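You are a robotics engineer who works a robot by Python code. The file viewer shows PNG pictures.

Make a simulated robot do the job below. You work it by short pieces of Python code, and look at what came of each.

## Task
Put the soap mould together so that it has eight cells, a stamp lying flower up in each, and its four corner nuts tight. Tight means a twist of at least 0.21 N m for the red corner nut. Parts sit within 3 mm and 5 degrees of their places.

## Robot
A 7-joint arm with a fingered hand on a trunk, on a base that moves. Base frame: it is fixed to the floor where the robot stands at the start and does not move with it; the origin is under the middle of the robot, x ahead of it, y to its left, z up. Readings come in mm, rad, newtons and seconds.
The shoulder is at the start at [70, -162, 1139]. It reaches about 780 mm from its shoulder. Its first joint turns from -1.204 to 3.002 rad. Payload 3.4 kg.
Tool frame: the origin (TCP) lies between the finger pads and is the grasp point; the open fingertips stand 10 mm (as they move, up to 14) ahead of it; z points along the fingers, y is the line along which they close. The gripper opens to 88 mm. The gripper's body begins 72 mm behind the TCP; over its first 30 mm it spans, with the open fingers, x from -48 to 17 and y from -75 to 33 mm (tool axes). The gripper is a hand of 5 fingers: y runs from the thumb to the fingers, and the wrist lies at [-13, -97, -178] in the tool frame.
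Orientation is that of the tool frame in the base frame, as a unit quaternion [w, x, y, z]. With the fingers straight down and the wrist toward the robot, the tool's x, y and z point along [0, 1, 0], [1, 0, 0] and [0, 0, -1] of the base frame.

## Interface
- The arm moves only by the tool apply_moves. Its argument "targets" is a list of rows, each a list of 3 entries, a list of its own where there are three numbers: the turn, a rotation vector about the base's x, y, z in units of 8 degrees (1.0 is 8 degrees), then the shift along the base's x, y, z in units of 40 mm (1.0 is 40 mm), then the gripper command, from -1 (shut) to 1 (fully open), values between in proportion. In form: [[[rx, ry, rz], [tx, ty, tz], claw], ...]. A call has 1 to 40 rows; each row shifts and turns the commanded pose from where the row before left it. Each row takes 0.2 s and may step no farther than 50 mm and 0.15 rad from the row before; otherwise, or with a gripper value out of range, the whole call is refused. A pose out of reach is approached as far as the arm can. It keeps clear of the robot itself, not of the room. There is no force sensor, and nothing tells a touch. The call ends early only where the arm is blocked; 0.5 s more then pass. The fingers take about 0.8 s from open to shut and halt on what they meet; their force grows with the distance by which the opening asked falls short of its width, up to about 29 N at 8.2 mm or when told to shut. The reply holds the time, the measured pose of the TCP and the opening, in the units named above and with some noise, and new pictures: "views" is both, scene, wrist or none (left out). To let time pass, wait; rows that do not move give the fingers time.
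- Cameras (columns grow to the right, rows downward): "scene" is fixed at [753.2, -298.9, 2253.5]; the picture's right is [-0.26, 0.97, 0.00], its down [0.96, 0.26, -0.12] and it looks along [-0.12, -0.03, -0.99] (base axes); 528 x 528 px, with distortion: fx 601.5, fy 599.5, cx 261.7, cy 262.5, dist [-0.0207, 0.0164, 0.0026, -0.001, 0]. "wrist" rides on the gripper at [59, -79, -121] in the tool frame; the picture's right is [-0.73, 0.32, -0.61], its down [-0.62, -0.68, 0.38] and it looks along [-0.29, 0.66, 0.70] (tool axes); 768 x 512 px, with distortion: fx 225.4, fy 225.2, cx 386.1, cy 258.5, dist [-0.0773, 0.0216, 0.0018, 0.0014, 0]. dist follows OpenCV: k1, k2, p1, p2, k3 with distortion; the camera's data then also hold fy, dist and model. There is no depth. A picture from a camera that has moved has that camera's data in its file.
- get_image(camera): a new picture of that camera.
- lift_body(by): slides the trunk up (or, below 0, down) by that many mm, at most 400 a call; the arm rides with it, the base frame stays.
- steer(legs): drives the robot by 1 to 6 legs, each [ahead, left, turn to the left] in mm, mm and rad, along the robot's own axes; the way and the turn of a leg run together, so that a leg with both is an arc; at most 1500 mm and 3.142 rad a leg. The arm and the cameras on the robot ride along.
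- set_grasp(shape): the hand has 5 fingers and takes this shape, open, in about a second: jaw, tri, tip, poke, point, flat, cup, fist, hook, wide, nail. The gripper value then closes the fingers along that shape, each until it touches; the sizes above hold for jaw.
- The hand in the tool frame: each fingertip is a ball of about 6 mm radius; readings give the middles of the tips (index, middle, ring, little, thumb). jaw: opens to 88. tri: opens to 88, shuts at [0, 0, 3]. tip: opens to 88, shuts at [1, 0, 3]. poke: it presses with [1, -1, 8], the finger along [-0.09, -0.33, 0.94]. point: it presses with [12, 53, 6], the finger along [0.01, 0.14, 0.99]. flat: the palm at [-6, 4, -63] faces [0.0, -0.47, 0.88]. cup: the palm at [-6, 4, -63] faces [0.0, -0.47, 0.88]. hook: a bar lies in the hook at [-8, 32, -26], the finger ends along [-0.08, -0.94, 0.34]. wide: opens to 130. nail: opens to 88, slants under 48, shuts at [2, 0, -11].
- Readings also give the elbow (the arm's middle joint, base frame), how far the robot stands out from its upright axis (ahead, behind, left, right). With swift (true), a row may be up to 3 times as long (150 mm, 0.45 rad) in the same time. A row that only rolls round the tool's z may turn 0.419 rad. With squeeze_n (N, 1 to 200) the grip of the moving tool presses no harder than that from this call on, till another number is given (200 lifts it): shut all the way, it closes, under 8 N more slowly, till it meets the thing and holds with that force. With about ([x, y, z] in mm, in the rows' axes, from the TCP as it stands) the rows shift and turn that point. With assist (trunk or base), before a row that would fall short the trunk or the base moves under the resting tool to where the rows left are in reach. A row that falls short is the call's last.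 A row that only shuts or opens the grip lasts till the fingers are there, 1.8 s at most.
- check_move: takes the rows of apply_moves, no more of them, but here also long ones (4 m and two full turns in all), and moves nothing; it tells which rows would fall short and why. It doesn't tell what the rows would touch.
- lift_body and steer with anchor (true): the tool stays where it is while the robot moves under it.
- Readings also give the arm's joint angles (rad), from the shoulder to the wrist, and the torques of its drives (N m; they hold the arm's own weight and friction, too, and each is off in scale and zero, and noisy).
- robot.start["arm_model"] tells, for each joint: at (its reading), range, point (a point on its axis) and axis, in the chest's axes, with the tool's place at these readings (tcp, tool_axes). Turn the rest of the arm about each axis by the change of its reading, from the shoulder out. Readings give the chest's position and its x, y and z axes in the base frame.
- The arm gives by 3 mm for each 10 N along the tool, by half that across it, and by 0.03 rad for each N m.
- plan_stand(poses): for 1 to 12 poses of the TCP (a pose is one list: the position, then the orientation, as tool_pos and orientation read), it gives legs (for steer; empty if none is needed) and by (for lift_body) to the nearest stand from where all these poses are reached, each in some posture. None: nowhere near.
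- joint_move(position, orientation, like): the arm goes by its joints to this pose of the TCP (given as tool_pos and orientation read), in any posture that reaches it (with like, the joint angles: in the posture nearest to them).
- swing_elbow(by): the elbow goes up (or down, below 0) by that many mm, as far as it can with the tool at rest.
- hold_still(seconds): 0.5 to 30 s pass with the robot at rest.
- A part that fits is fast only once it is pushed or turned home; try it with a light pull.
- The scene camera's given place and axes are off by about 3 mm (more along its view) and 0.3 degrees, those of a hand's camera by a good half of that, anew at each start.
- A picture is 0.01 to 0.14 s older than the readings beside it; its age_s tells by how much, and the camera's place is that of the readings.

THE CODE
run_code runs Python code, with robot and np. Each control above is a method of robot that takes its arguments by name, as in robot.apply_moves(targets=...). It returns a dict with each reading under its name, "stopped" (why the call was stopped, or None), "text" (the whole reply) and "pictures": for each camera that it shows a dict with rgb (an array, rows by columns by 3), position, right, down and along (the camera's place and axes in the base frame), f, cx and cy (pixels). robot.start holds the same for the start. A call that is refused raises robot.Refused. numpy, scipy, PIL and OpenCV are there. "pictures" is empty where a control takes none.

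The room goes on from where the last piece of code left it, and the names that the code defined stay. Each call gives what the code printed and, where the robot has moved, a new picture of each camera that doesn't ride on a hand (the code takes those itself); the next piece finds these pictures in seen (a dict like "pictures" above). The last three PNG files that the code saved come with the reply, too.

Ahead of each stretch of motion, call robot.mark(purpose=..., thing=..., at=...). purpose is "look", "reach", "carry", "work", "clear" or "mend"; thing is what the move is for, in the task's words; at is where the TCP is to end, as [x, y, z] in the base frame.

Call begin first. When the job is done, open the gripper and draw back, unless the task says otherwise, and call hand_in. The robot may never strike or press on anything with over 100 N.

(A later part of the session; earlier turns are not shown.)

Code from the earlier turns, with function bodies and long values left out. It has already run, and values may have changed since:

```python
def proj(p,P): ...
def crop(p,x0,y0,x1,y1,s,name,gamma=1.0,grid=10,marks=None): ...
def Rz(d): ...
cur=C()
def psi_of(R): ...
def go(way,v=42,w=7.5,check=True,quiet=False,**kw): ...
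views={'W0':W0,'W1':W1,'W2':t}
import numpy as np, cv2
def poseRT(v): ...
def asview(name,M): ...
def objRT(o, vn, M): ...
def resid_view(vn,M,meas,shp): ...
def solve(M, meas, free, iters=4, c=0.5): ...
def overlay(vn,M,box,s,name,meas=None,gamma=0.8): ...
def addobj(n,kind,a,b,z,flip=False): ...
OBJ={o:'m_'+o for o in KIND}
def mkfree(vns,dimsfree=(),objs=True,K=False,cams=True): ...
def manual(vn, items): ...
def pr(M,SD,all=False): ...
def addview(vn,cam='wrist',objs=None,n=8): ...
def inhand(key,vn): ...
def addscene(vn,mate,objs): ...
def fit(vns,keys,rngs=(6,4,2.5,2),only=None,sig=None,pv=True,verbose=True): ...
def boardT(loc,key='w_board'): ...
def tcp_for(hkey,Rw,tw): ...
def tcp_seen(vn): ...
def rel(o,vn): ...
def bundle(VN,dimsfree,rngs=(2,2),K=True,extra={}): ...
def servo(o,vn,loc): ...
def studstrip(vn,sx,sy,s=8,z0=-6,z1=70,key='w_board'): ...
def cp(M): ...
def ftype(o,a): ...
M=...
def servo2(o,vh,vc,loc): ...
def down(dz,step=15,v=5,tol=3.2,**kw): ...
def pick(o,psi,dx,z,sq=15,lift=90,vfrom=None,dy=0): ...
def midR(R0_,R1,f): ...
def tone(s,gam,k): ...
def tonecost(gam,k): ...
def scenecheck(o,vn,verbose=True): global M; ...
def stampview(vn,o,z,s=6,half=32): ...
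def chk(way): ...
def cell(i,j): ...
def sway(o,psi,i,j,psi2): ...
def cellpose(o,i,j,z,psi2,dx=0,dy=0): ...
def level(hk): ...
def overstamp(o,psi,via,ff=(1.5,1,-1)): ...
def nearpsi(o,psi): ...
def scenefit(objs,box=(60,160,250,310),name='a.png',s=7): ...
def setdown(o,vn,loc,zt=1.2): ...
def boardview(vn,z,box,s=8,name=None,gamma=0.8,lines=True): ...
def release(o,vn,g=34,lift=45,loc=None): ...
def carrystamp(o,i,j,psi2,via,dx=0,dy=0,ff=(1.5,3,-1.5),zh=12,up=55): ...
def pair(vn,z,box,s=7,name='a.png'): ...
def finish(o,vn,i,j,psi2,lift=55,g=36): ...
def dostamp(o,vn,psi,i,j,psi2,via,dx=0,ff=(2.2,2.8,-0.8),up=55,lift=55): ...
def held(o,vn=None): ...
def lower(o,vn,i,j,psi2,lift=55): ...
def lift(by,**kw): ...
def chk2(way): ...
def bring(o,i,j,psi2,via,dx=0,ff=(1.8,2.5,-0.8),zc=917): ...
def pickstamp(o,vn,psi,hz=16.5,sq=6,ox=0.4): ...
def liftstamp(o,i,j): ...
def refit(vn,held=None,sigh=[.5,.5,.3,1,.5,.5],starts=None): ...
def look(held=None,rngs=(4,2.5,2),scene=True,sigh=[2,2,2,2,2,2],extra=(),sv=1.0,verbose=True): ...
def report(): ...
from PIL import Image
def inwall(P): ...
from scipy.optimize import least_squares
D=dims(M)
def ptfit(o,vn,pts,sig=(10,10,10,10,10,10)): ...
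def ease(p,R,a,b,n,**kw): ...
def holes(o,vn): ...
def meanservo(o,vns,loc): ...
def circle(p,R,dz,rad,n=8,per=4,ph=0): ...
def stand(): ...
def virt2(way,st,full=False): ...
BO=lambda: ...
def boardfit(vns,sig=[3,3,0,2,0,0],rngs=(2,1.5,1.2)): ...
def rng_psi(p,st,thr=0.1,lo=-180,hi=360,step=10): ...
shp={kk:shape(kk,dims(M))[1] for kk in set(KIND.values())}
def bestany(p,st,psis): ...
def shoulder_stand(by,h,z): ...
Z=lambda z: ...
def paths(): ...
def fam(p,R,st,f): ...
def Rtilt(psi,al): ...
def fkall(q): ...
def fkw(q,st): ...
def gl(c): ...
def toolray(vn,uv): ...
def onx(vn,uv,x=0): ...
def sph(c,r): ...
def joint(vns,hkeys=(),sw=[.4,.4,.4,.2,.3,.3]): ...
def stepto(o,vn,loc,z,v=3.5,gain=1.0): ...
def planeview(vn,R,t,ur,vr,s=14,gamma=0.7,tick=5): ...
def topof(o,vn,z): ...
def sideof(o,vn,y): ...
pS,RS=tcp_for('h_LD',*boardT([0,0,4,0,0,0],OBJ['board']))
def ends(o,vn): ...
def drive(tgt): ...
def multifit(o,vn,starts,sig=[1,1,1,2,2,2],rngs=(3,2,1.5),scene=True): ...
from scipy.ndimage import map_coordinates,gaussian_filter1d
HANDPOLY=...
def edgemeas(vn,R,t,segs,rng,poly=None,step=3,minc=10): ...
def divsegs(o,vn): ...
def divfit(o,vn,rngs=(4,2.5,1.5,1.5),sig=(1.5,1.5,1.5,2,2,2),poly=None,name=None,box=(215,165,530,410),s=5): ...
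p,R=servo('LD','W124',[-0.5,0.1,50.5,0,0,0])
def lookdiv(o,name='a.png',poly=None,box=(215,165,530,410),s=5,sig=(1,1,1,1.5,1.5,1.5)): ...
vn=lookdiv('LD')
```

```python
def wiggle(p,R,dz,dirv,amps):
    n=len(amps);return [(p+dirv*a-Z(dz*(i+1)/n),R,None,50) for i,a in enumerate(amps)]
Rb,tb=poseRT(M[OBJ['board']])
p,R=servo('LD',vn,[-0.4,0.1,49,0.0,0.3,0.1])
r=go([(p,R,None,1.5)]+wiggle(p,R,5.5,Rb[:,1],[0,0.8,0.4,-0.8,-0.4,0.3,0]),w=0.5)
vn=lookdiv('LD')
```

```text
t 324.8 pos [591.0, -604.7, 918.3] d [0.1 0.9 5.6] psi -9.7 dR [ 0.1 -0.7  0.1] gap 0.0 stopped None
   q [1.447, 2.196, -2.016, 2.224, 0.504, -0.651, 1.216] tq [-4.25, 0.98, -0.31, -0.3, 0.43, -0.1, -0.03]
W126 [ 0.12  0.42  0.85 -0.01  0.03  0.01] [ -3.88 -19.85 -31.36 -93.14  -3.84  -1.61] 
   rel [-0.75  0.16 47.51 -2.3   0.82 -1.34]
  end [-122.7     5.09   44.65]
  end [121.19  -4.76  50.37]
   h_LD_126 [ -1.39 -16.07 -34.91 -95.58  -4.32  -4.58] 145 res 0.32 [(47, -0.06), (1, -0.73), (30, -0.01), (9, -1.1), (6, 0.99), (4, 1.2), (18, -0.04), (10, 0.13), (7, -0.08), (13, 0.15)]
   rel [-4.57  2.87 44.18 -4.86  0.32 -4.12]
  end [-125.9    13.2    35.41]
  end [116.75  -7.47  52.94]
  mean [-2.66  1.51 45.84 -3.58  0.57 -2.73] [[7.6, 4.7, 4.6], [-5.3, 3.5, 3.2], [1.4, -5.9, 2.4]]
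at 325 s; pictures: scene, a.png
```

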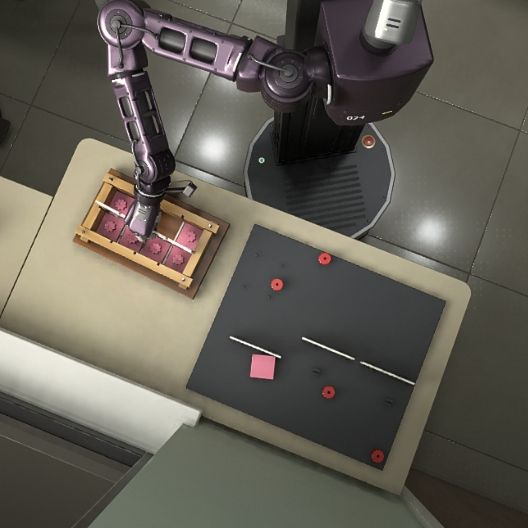

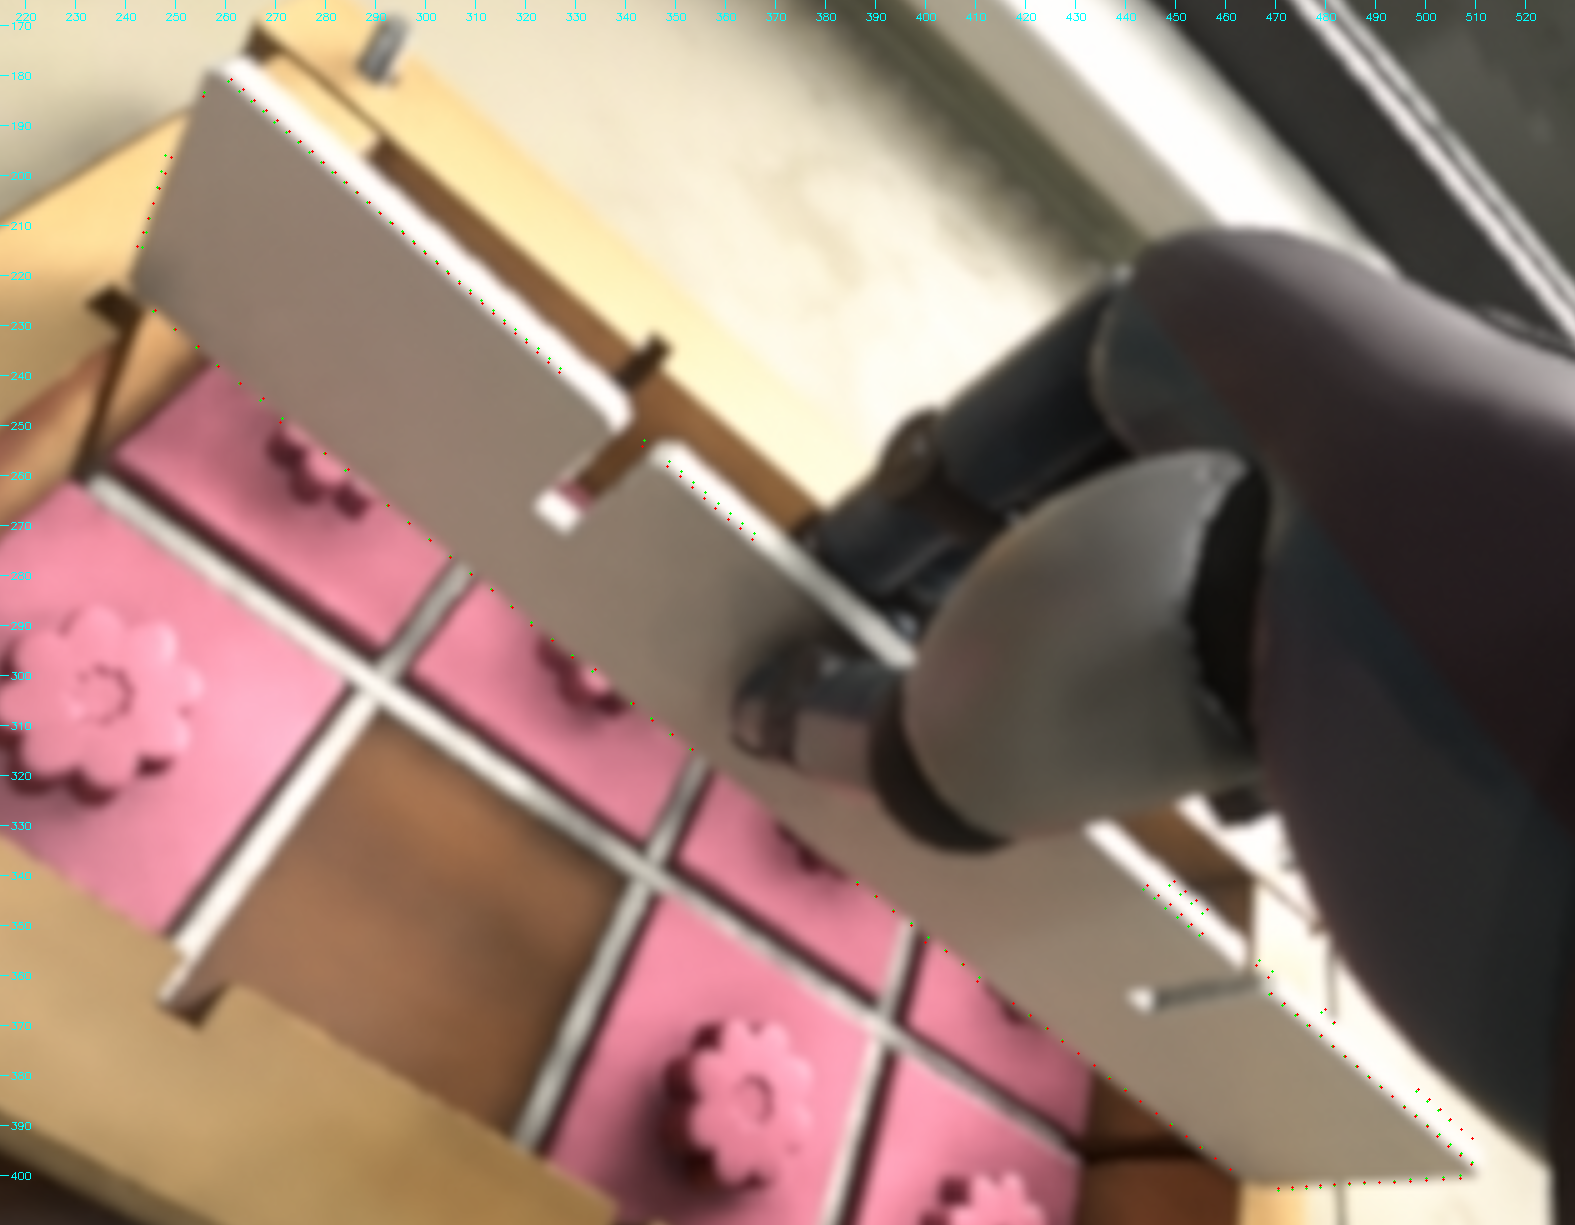

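```python
robot.mark(purpose='mend',thing='long divider',at=[float(x) for x in pS])
r=go([(cur.p+Z(7.0),cur.R,None,3.5)])
M[OBJ['LD']][:]=[-3.5,-19.6,-31.1,-94,-3.8,0.2]
vn=lookdiv('LD')
```

```text
t 325.5 pos [593.0, -606.1, 919.2] d [ 2.1 -0.5 -0.5] psi -9.7 dR [ 0.2 -0.2  0.1] gap 0.0 stopped None
   q [1.433, 2.197, -1.997, 2.229, 0.522, -0.656, 1.21] tq [-3.29, 2.17, 4.46, 0.38, -0.14, 0.24, 0.02]
W127 [-0.01  0.61  0.04 -0.11 -0.08  0.13] [ -4.51 -19.32 -30.77 -92.98  -5.29  -0.05] 
   rel [-0.6  -0.69 49.31 -2.19 -1.    0.16]
  end [-122.59    3.97   49.64]
  end [121.39  -5.35  48.97]
   h_LD_127 [ -4.61 -19.39 -30.7  -92.95  -5.3    0.03] 189 res 0.14 [(47, -0.06), (34, -0.24), (33, 0.2), (7, 0.06), (7, 0.1), (9, -0.12), (6, 0.34), (17, -0.0), (3, 0.32), (13, 0.01), (13, 0.01)]
   rel [-0.53 -0.8  49.37 -2.16 -1.01  0.23]
  end [-122.52    3.8    49.87]
  end [121.46  -5.39  48.88]
  mean [-0.57 -0.75 49.34 -2.17 -1.    0.2 ] [[7.6, 4.7, 4.6], [-5.2, 4.9, 2.9], [1.4, -5.9, 2.4]]
at 326 s; pictures: scene, a.png
```

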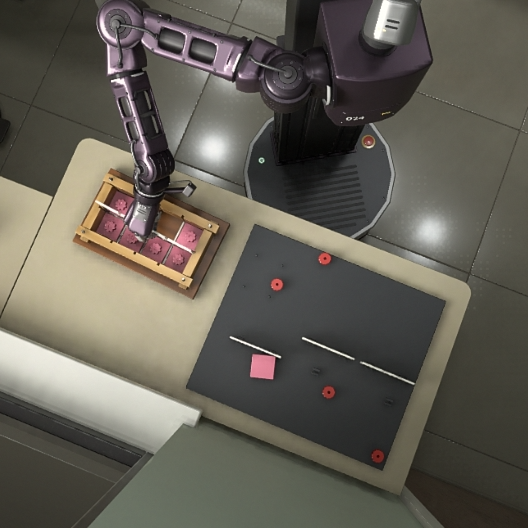

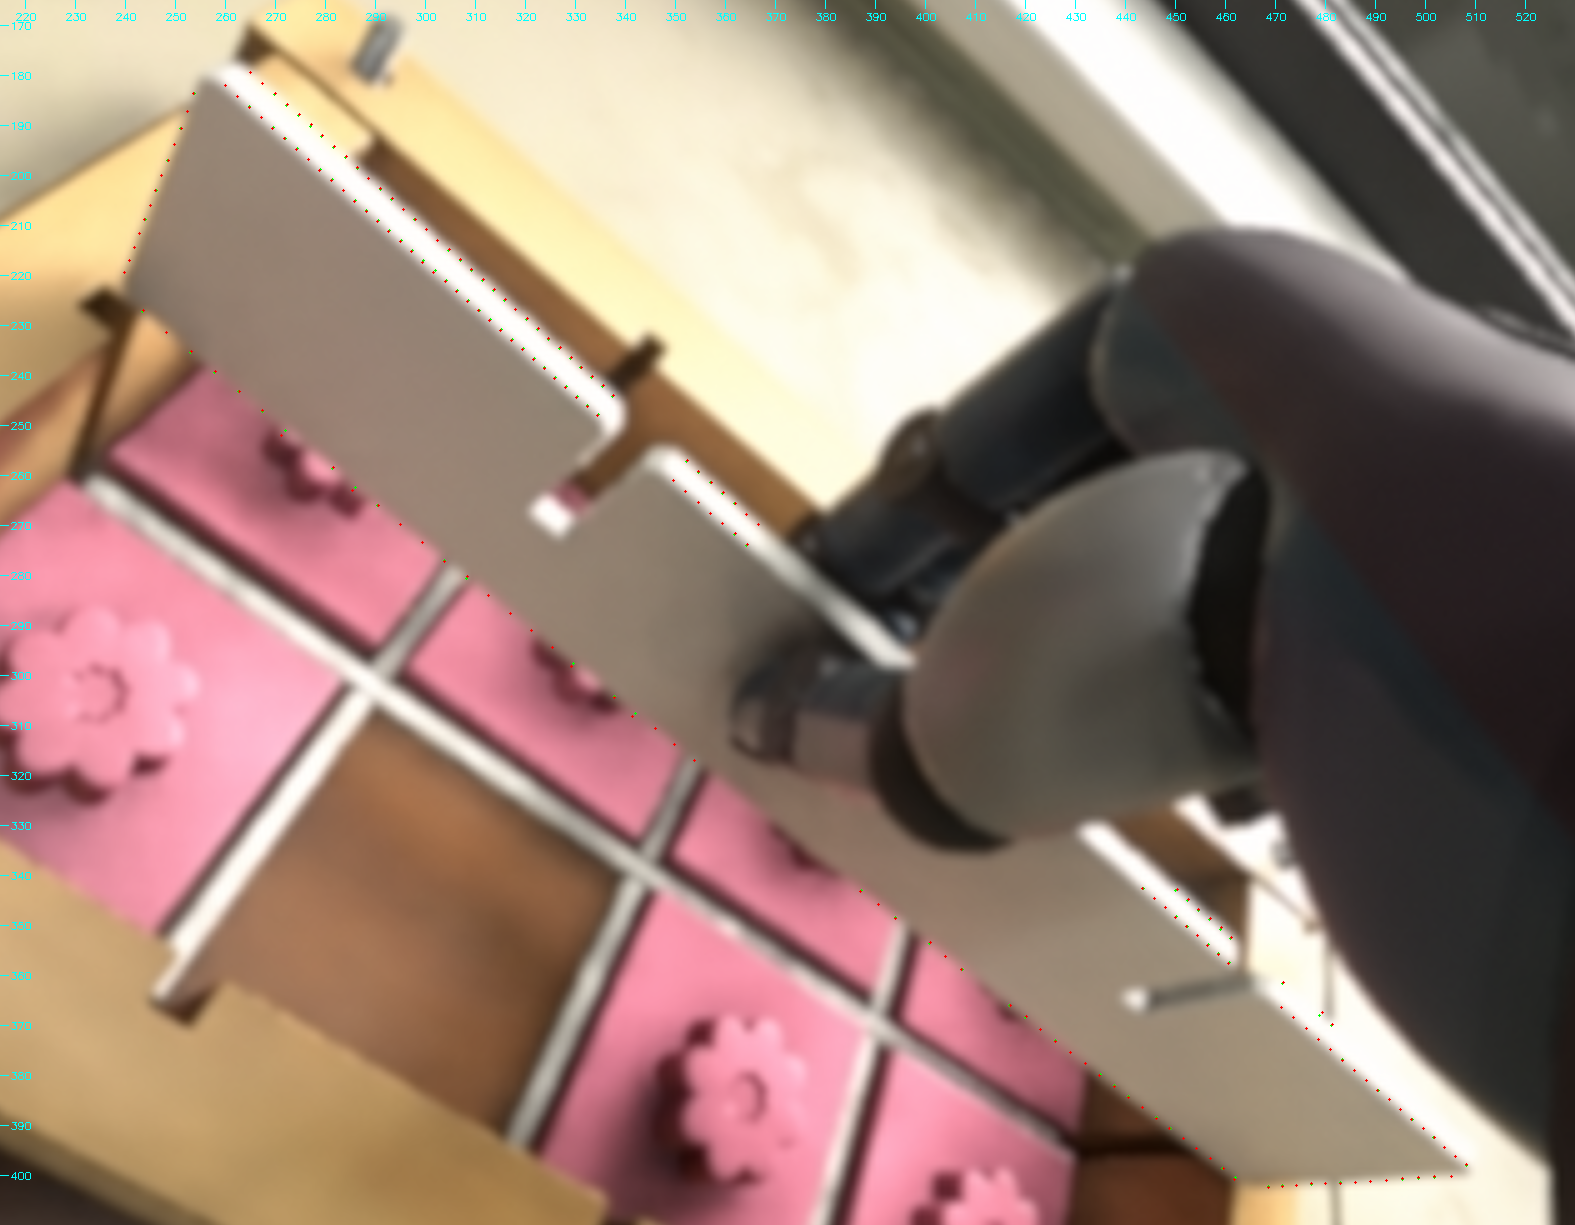

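```python
robot.mark(purpose='carry',thing='long divider',at=[float(x) for x in pS])
p,R=servo('LD',vn,[-0.4,0.1,49.6,0.0,0.0,0.1])
r=go([(p+Z(0.6),R,None,1.5),(p,R)],w=1.2)
vn=lookdiv('LD')
```

```text
t 326.6 pos [592.3, -606.6, 921.0] d [ 1.8 -1.1  1.1] psi -7.5 dR [-0.   0.   0.1] gap 0.0 stopped None
   q [1.421, 2.206, -1.998, 2.224, 0.51, -0.611, 1.183] tq [-2.32, 1.73, 4.03, -0.2, -0.2, 0.26, 0.06]
W128 [-0.26 -0.23 -0.55 -0.09  0.1   0.14] [ -4.61 -19.23 -30.8  -92.95  -5.28   0.22] 
   rel [ 0.15  0.16 50.45  0.18 -0.3   0.2 ]
  end [-121.93   -0.22   50.87]
  end [122.23   0.54  50.03]
   h_LD_128 [ -4.61 -19.32 -30.73 -92.9   -5.15   0.33] 189 res 0.14 [(48, -0.05), (34, -0.18), (33, 0.17), (7, 0.11), (7, 0.07), (8, -0.09), (7, 0.31), (17, -0.02), (2, 0.62), (13, 0.0), (13, 0.02)]
   rel [ 0.24  0.15 50.52  0.24 -0.18  0.3 ]
  end [-121.83   -0.36   51.16]
  end [122.32   0.67  49.87]
  mean [ 0.2   0.16 50.49  0.21 -0.24  0.25] [[7.6, 4.7, 4.6], [-5.2, 4.9, 2.9], [1.4, -5.9, 2.4]]
at 327 s; pictures: scene, a.png
```

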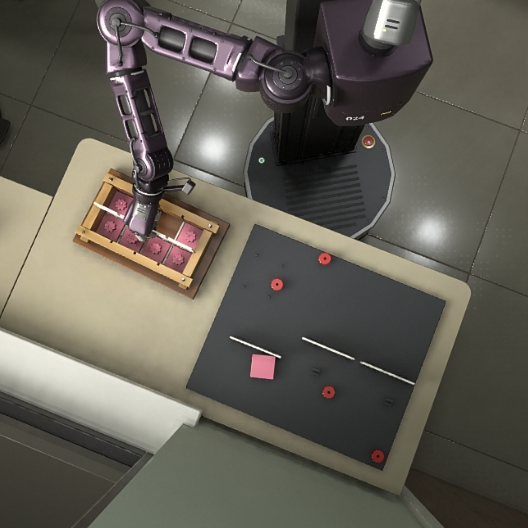

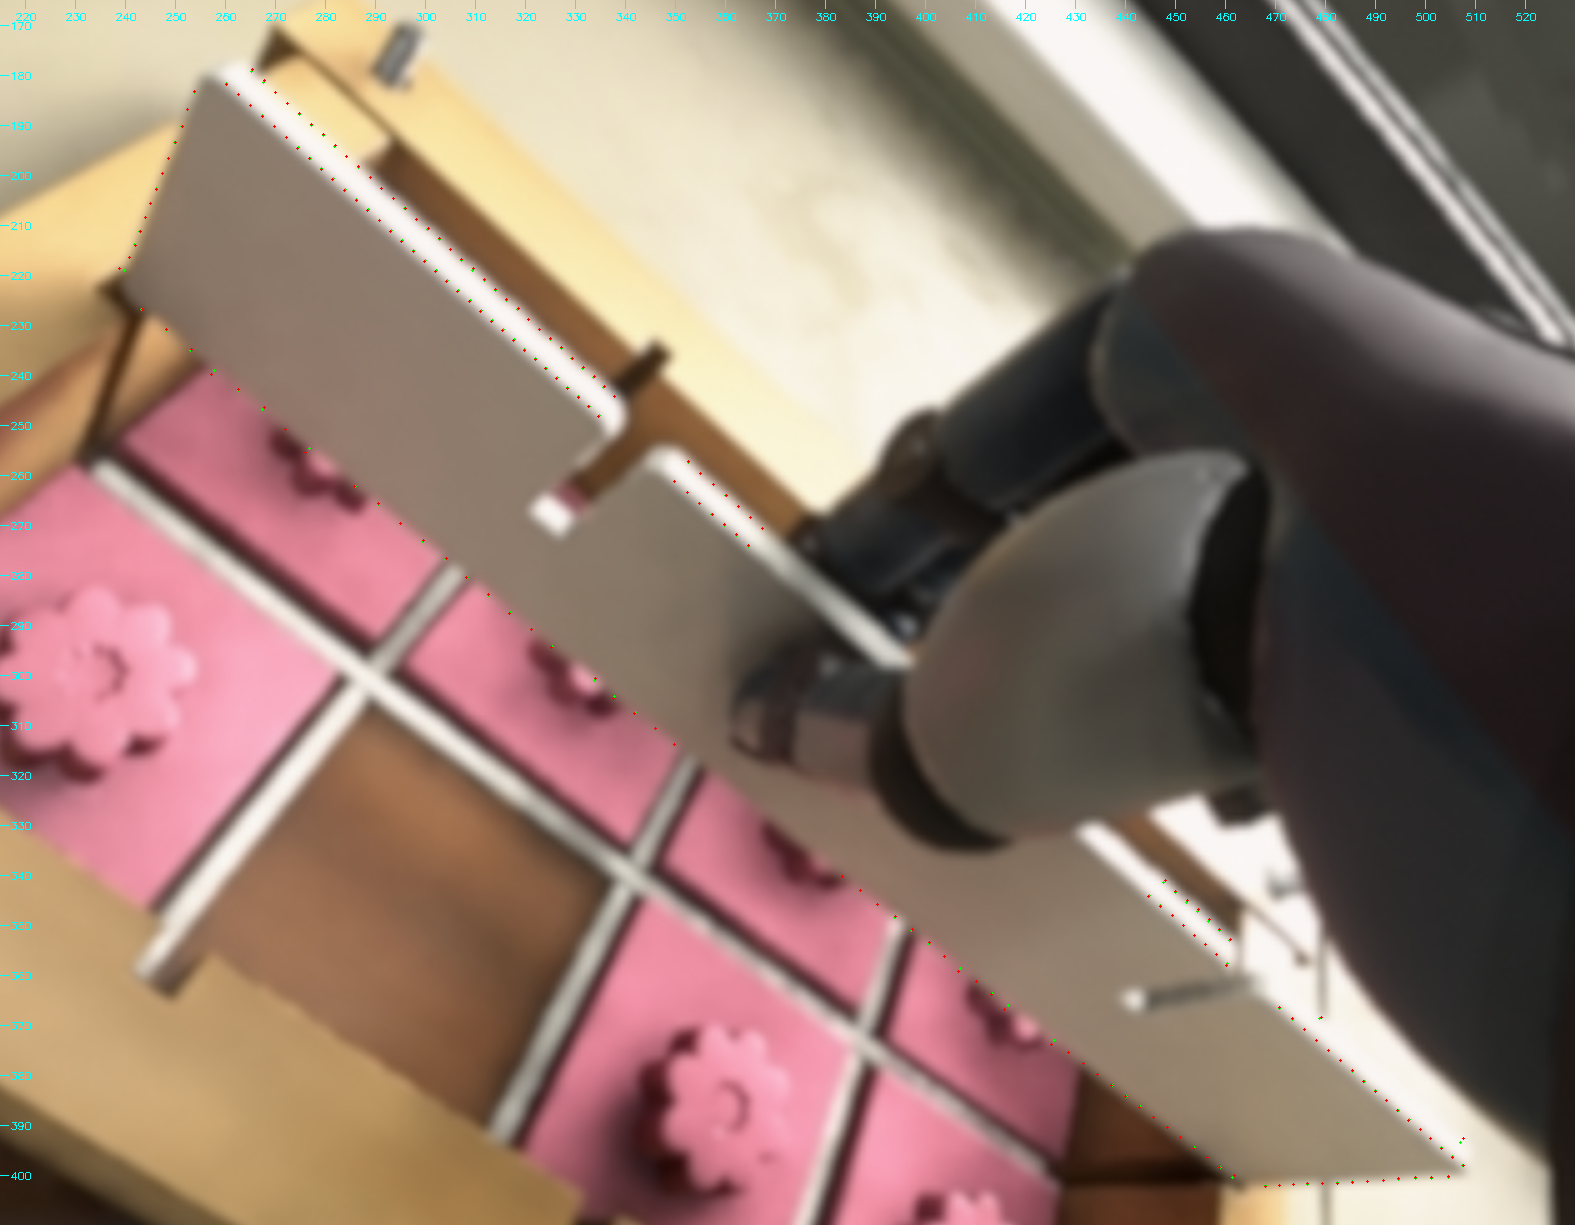

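```python
p=cur.p+Rb@np.array([-0.4,0,-1.5]);R=Rz(-0.1)@cur.R
r=go([(p,R,None,1.5)]+wiggle(p,R,3.8,Rb[:,1],[0.4,-0.4,0]),w=0.5)
vn=lookdiv('LD')
```

```text
t 328.1 pos [591.5, -605.5, 914.2] d [ 1.  -0.4 -0.4] psi -7.5 dR [-0.   0.   0.2] gap 0.0 stopped None
   q [1.443, 2.201, -2.03, 2.218, 0.483, -0.613, 1.197] tq [-2.87, 1.58, 4.28, 0.21, -0.21, 0.3, 0.01]
W129 [0.   0.7  0.97 0.06 0.03 0.06] [ -4.49 -19.14 -30.85 -92.99  -5.14   0.26] 
   rel [-1.09 -0.11 44.26  0.08 -0.21  0.28]
  end [-123.17   -0.29   44.85]
  end [120.99   0.07  43.67]
   h_LD_129 [ -4.59 -19.23 -30.77 -92.94  -5.17   0.34] 187 res 0.13 [(47, -0.02), (34, -0.17), (33, 0.14), (7, 0.16), (7, 0.03), (8, -0.06), (7, 0.26), (17, -0.01), (2, 0.39), (12, 0.0), (13, 0.01)]
   rel [-0.99 -0.21 44.33  0.15 -0.24  0.36]
  end [-123.06   -0.52   45.1 ]
  end [121.09   0.1   43.56]
  mean [-1.04 -0.16 44.29  0.12 -0.22  0.32] [[7.6, 4.7, 4.6], [-5.2, 4.9, 2.9], [1.4, -5.9, 2.4]]
at 328 s; pictures: scene, a.png
```

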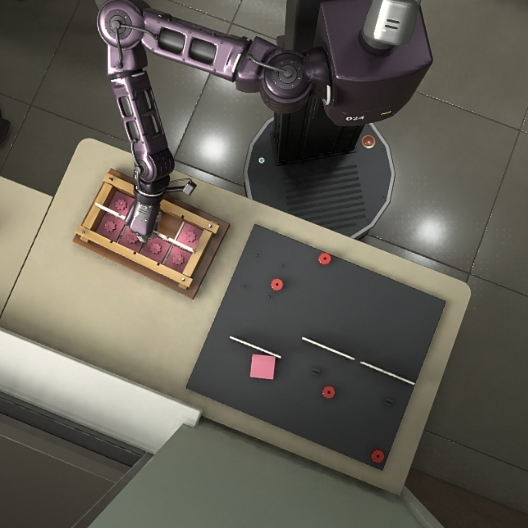

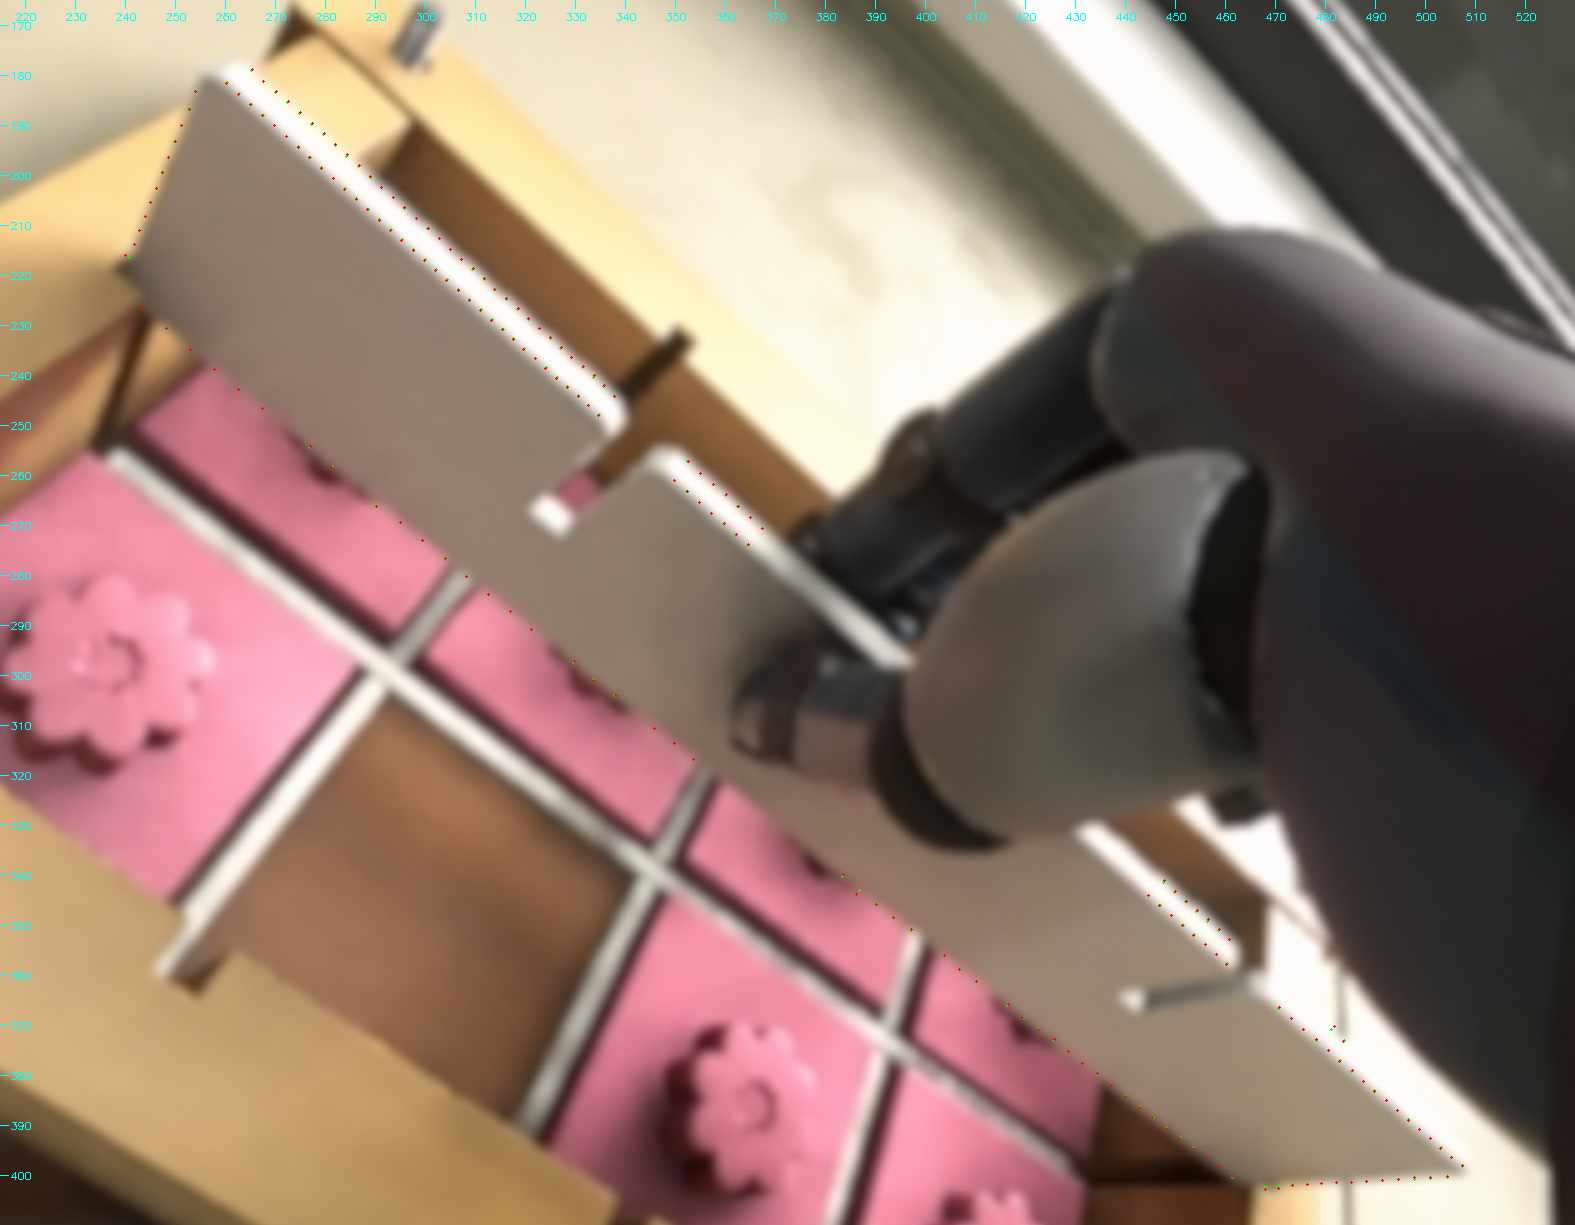

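```python
p,R=servo('LD',vn,[-0.4,0.2,38,0.0,0,0])
r=go([(p,R,None,4)]);print(down(28,step=14,v=6,tol=3))
vn=look('LD',rngs=(3,2,1.5),sigh=[.7,.7,.7,1,1,1],scene=False);ends('LD',vn)
overlay(vn,M,(215,135,530,410),5,'a.png',1)
```

```text
t 328.9 pos [591.9, -606.3, 909.6] d [ 1.2 -0.6  1.4] psi -8.0 dR [ 0.1  0.1 -0.2] gap 0.0 stopped None
   q [1.473, 2.196, -2.068, 2.211, 0.445, -0.627, 1.216] tq [-2.56, 1.2, 4.01, -0.03, -0.26, 0.37, 0.06]
t 330.0 pos [591.4, -605.7, 894.8] d [ 0.7 -0.   0.6] psi -8.0 dR [ 0.1  0.1 -0.2] gap 0.0 stopped None
   q [1.52, 2.182, -2.14, 2.185, 0.393, -0.618, 1.243] tq [-3.02, 0.83, 4.51, -0.09, -0.22, 0.42, 0.01]
t 331.0 pos [591.9, -606.6, 879.7] d [ 1.2 -0.9 -0.5] psi -8.1 dR [ 0.1  0.1 -0.3] gap 0.0 stopped None
   q [1.574, 2.169, -2.215, 2.157, 0.337, -0.611, 1.269] tq [-2.33, -0.06, 3.93, 0.59, -0.27, 0.21, 0.05]
True
W130 {'W130': (772, 0.25)} {'W130': 92} [640, 630]
   h_LD_130 [ -4.27 -19.2  -30.46 -92.6   -5.03   0.31] [0.55 0.7  0.59 0.61 0.72 0.75]
   v_W130 [-0.81 -0.84 -0.1   0.06  0.06  0.11] [0.03 0.06 0.07 0.04 0.04 0.02]
   rel [ 0.22  0.42 10.72  0.01  0.11 -0.04]
  end [-121.86    0.4    10.63]
  end [122.3    0.44  10.81]
at 331 s; pictures: scene, a.png
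```

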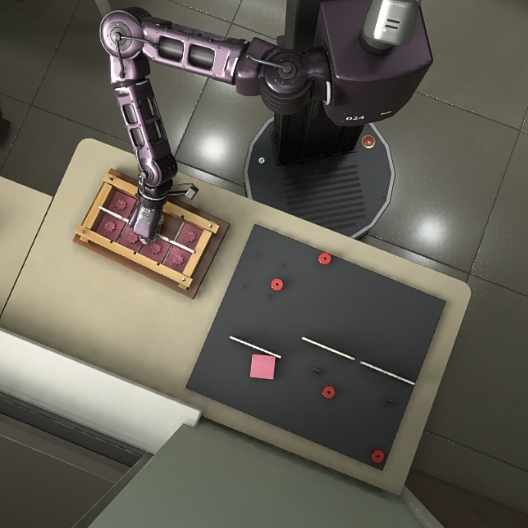

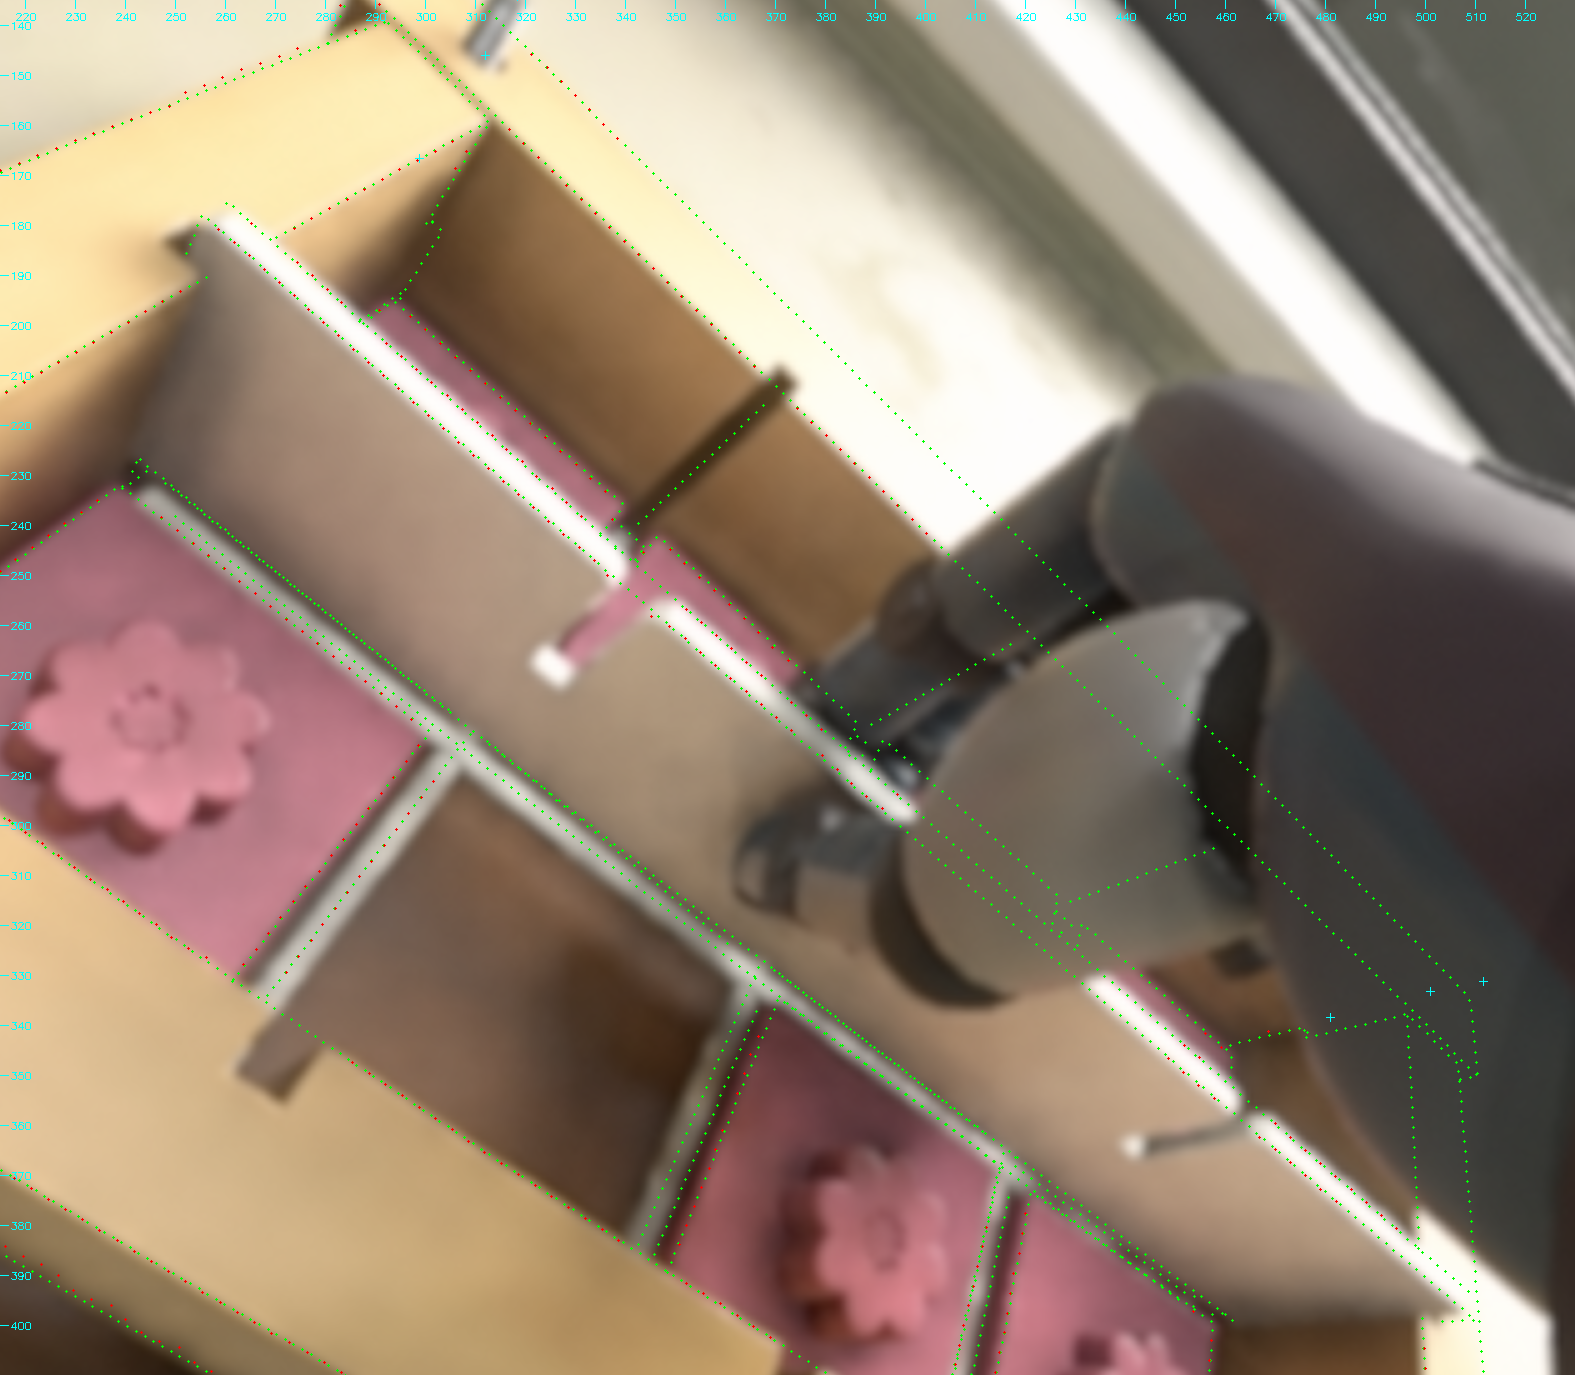

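```python
def boardplane(vn,z,ur,vr,s=14,**k):
    Rb,tb=objRT('board',vn,M);return planeview(vn,Rb,tb+Z(z),ur,vr,s,**k)
def boardside(vn,y,ur,vr,s=14,**k):
    Rb,tb=objRT('board',vn,M);return planeview(vn,Rb[:,[0,2,1]],tb+Rb[:,1]*y,ur,vr,s,**k)
zt=10.5+D['hd']
row=[boardplane(vn,48.3,(-70,-50),(-70,-50),s=18),boardplane(vn,48.2,(-70,-50),(50,70),s=18),boardplane(vn,zt,(-70,-50),(-10,10),s=18),boardplane(vn,10.5+22,(-70,-50),(-10,10),s=18)]
row2=[boardplane(vn,48.3,(50,70),(-70,-50),s=18),boardplane(vn,48.3,(-10,10),(-70,-50),s=18),boardplane(vn,zt,(50,70),(-10,10),s=18),boardplane(vn,10.5+22,(50,70),(-10,10),s=18)]
Image.fromarray(np.vstack([np.hstack(row),np.hstack(row2)])).save('a.png')
```

```text
at 331 s; pictures: a.png
```

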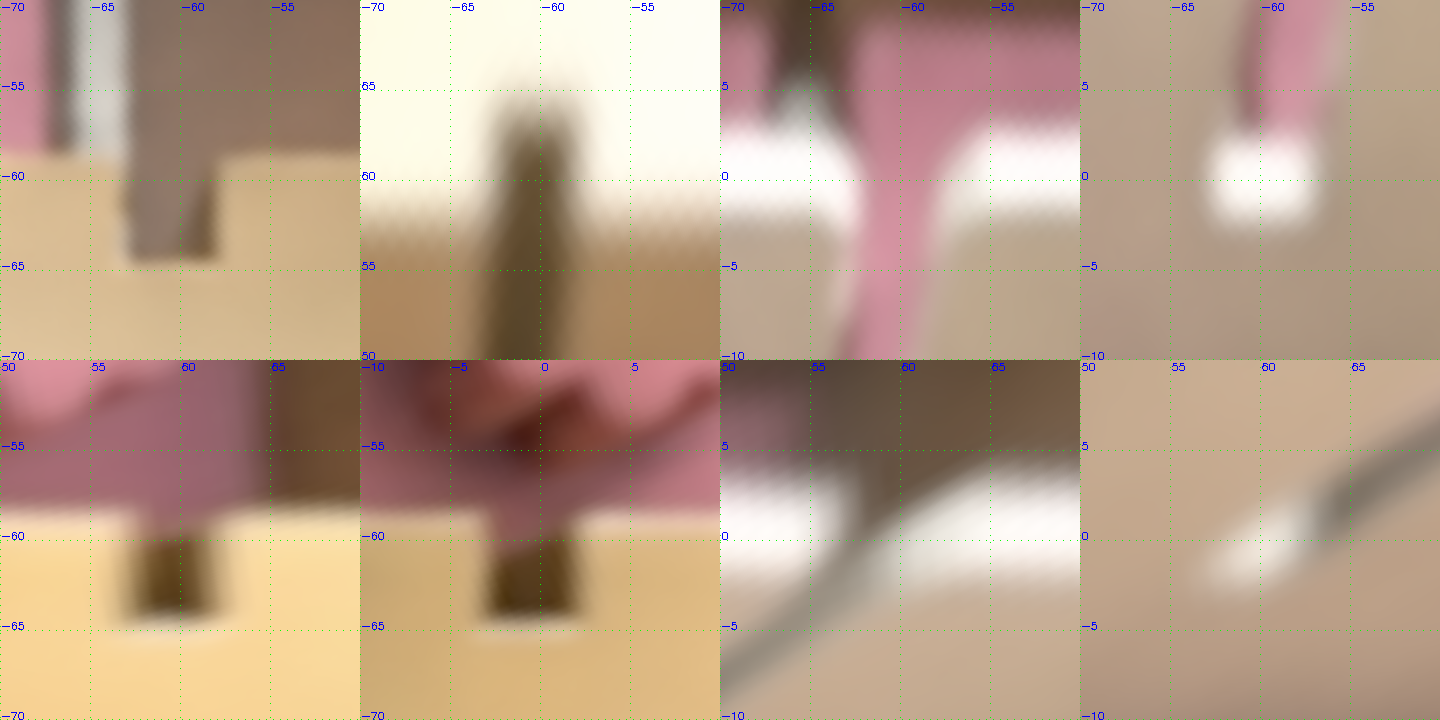

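```python
r=go([(cur.p+Rb@np.array([-0.4,-0.1,-7.2]),cur.R,None,2.5)])
vn=look('LD',rngs=(3,2,1.5),sigh=[.7,.7,.7,1,1,1],scene=False);ends('LD',vn)
zt=48.3
row=[boardplane(vn,48.3,(-70,-50),(-70,-50),s=18),boardplane(vn,48.2,(-70,-50),(50,70),s=18),boardplane(vn,zt,(-70,-50),(-10,10),s=18),boardplane(vn,3.7+22,(-70,-50),(-10,10),s=18)]
row2=[boardplane(vn,48.3,(-132,-112),(-10,10),s=18),boardplane(vn,48.3,(112,132),(-10,10),s=18),boardplane(vn,zt,(50,70),(-10,10),s=18),boardplane(vn,3.7+22,(50,70),(-10,10),s=18)]
Image.fromarray(np.vstack([np.hstack(row),np.hstack(row2)])).save('a.png');crop(views[vn],215,135,530,430,4,'b.png')
```

```text
t 331.8 pos [591.8, -606.1, 874.9] d [ 1.1 -0.9  1.9] psi -8.0 dR [ 0.1  0.1 -0.2] gap 0.0 stopped None
   q [1.593, 2.166, -2.244, 2.143, 0.316, -0.606, 1.278] tq [-2.21, -0.37, 3.4, -0.06, -0.18, 0.34, 0.06]
W131 {'W131': (825, 0.24)} {'W131': 103} [647, 649]
   h_LD_131 [ -4.24 -19.2  -30.31 -92.41  -4.99   0.34] [0.37 0.7  0.59 0.56 0.39 0.7 ]
   v_W131 [-0.41 -0.46  0.78  0.04  0.1   0.06] [0.03 0.06 0.07 0.04 0.04 0.02]
   rel [ 0.19  0.35  5.15  0.22  0.16 -0.1 ]
  end [-121.89   -0.12    4.93]
  end [122.26   0.81   5.37]
at 332 s; pictures: scene, a.png, b.png
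```

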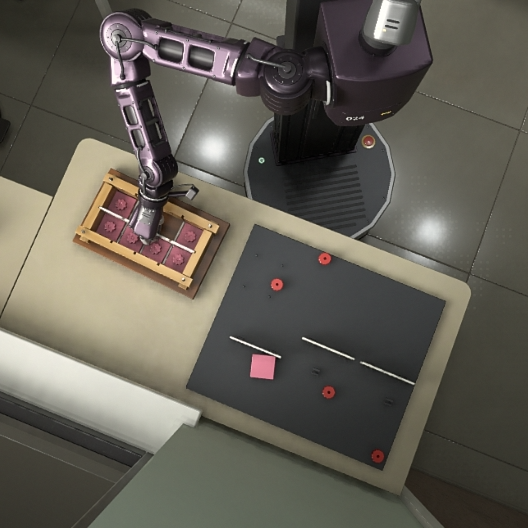

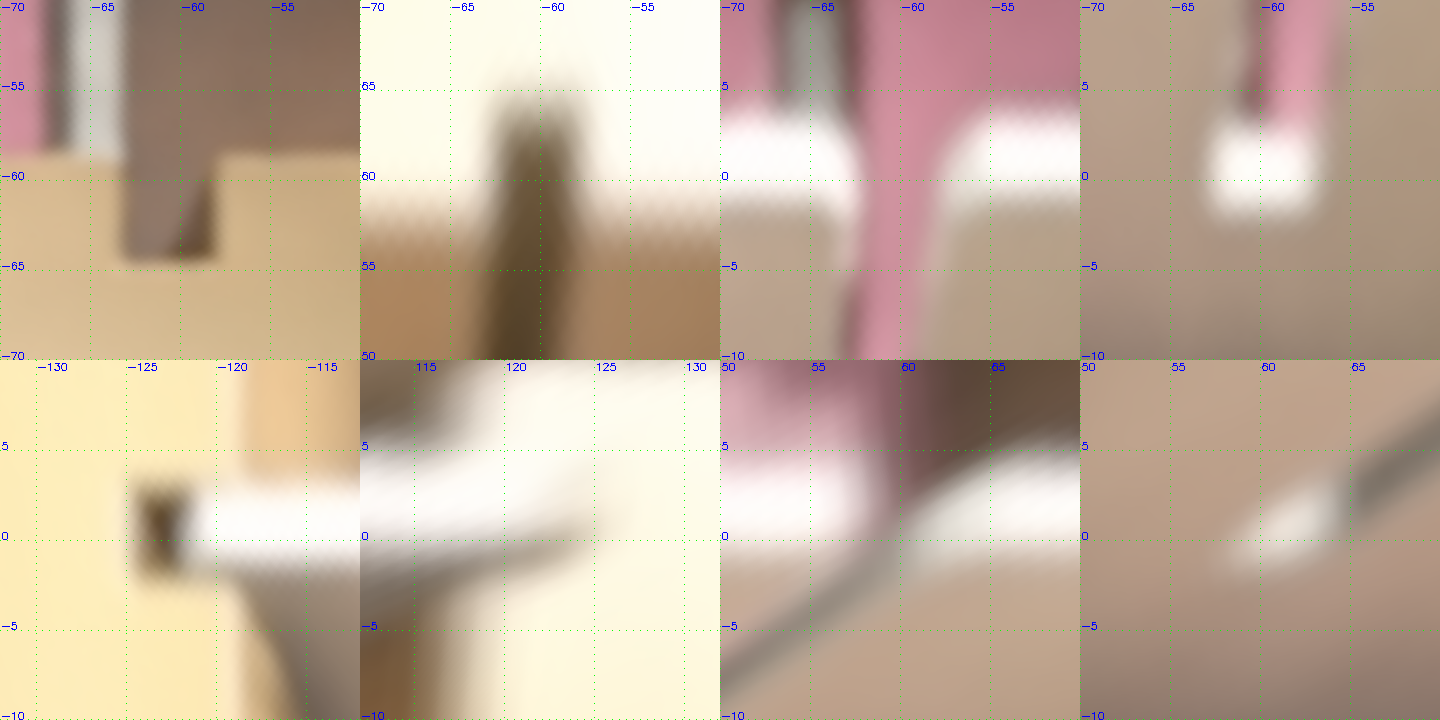

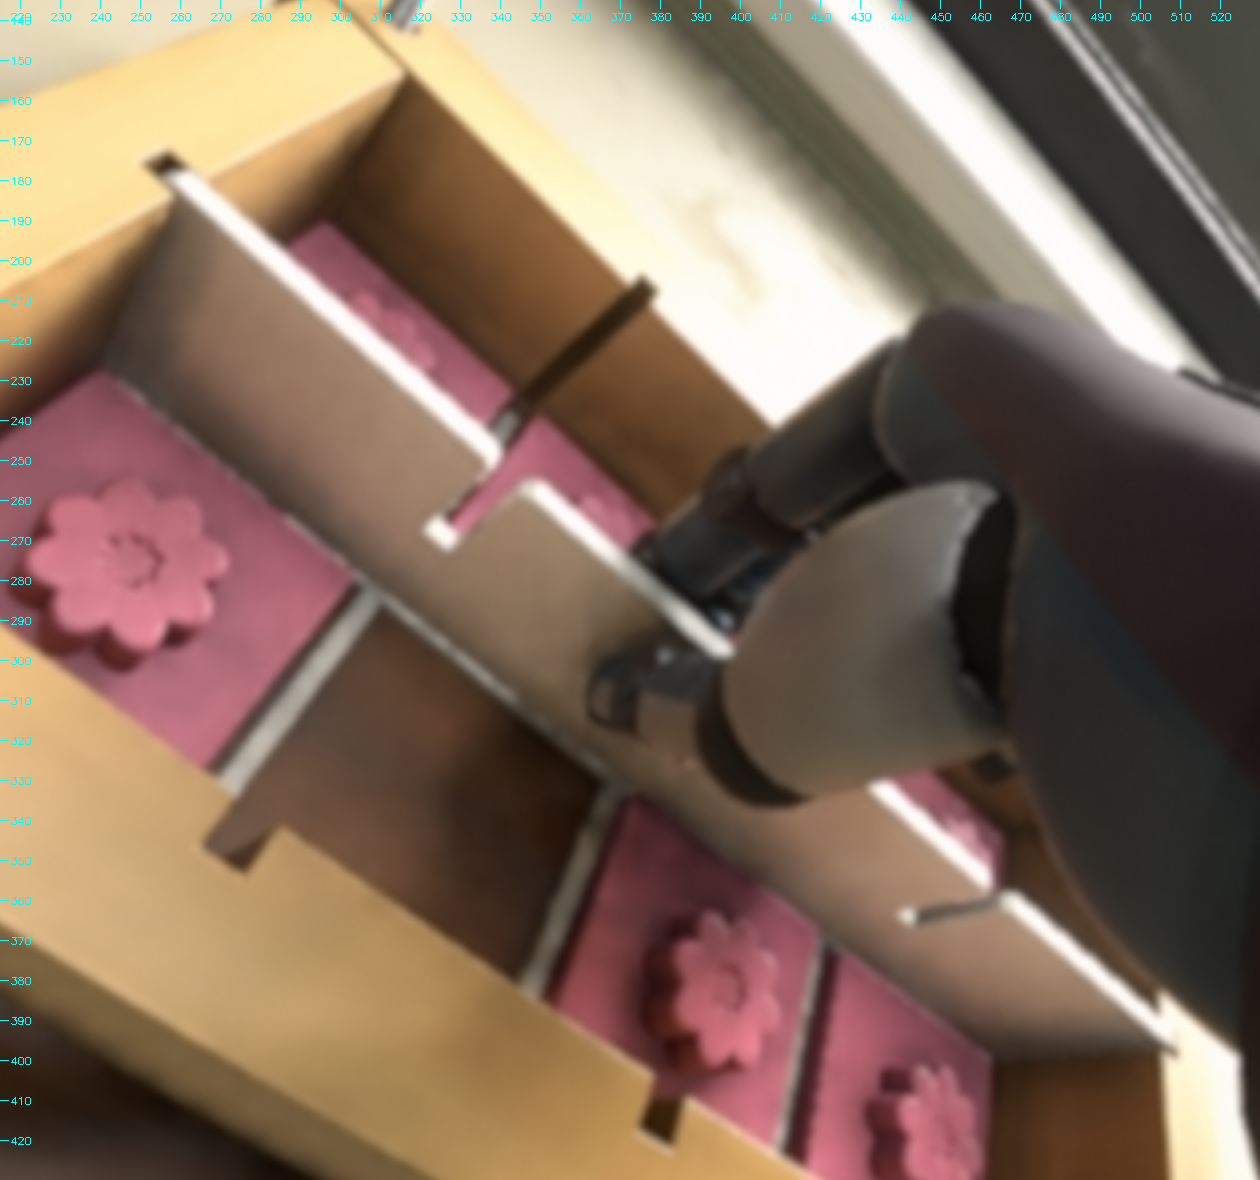

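```python
robot.mark(purpose='work',thing='long divider',at=[float(x) for x in cur.p-Z(2)])
r=go([(cur.p+Rb@np.array([-0.3,-0.1,-2.0]),cur.R,None,1.0)])
vn=look('LD',rngs=(3,2,1.5),sigh=[.5,.5,.5,.7,.7,.7],scene=False);ends('LD',vn)
row=[boardplane(vn,48.3,(-132,-112),(-10,10),s=18),boardplane(vn,48.3,(112,132),(-10,10),s=18),boardplane(vn,zt,(-70,-50),(-10,10),s=18),boardplane(vn,3.7+22,(-70,-50),(-10,10),s=18)]
Image.fromarray(np.hstack(row)).save('a.png')
```

```text
t 332.7 pos [590.6, -606.2, 873.3] d [-0.1 -1.3  2.3] psi -8.0 dR [ 0.   0.  -0.2] gap 0.0 stopped None
   q [1.599, 2.166, -2.25, 2.14, 0.312, -0.604, 1.279] tq [-3.64, -0.53, 2.21, -0.03, 0.14, 0.15, 0.0]
W132 {'W132': (807, 0.27)} {'W132': 103} [636, 641]
   h_LD_132 [ -3.92 -19.22 -30.   -92.43  -5.01   0.48] [0.29 0.5  0.43 0.41 0.33 0.51]
   v_W132 [0.7  1.1  0.84 0.06 0.08 0.07] [0.03 0.06 0.07 0.04 0.04 0.02]
   rel [0.07 0.54 4.47 0.23 0.28 0.1 ]
  end [-122.01    0.05    4.69]
  end [122.14   1.03   4.26]
at 333 s; pictures: scene, a.png
```

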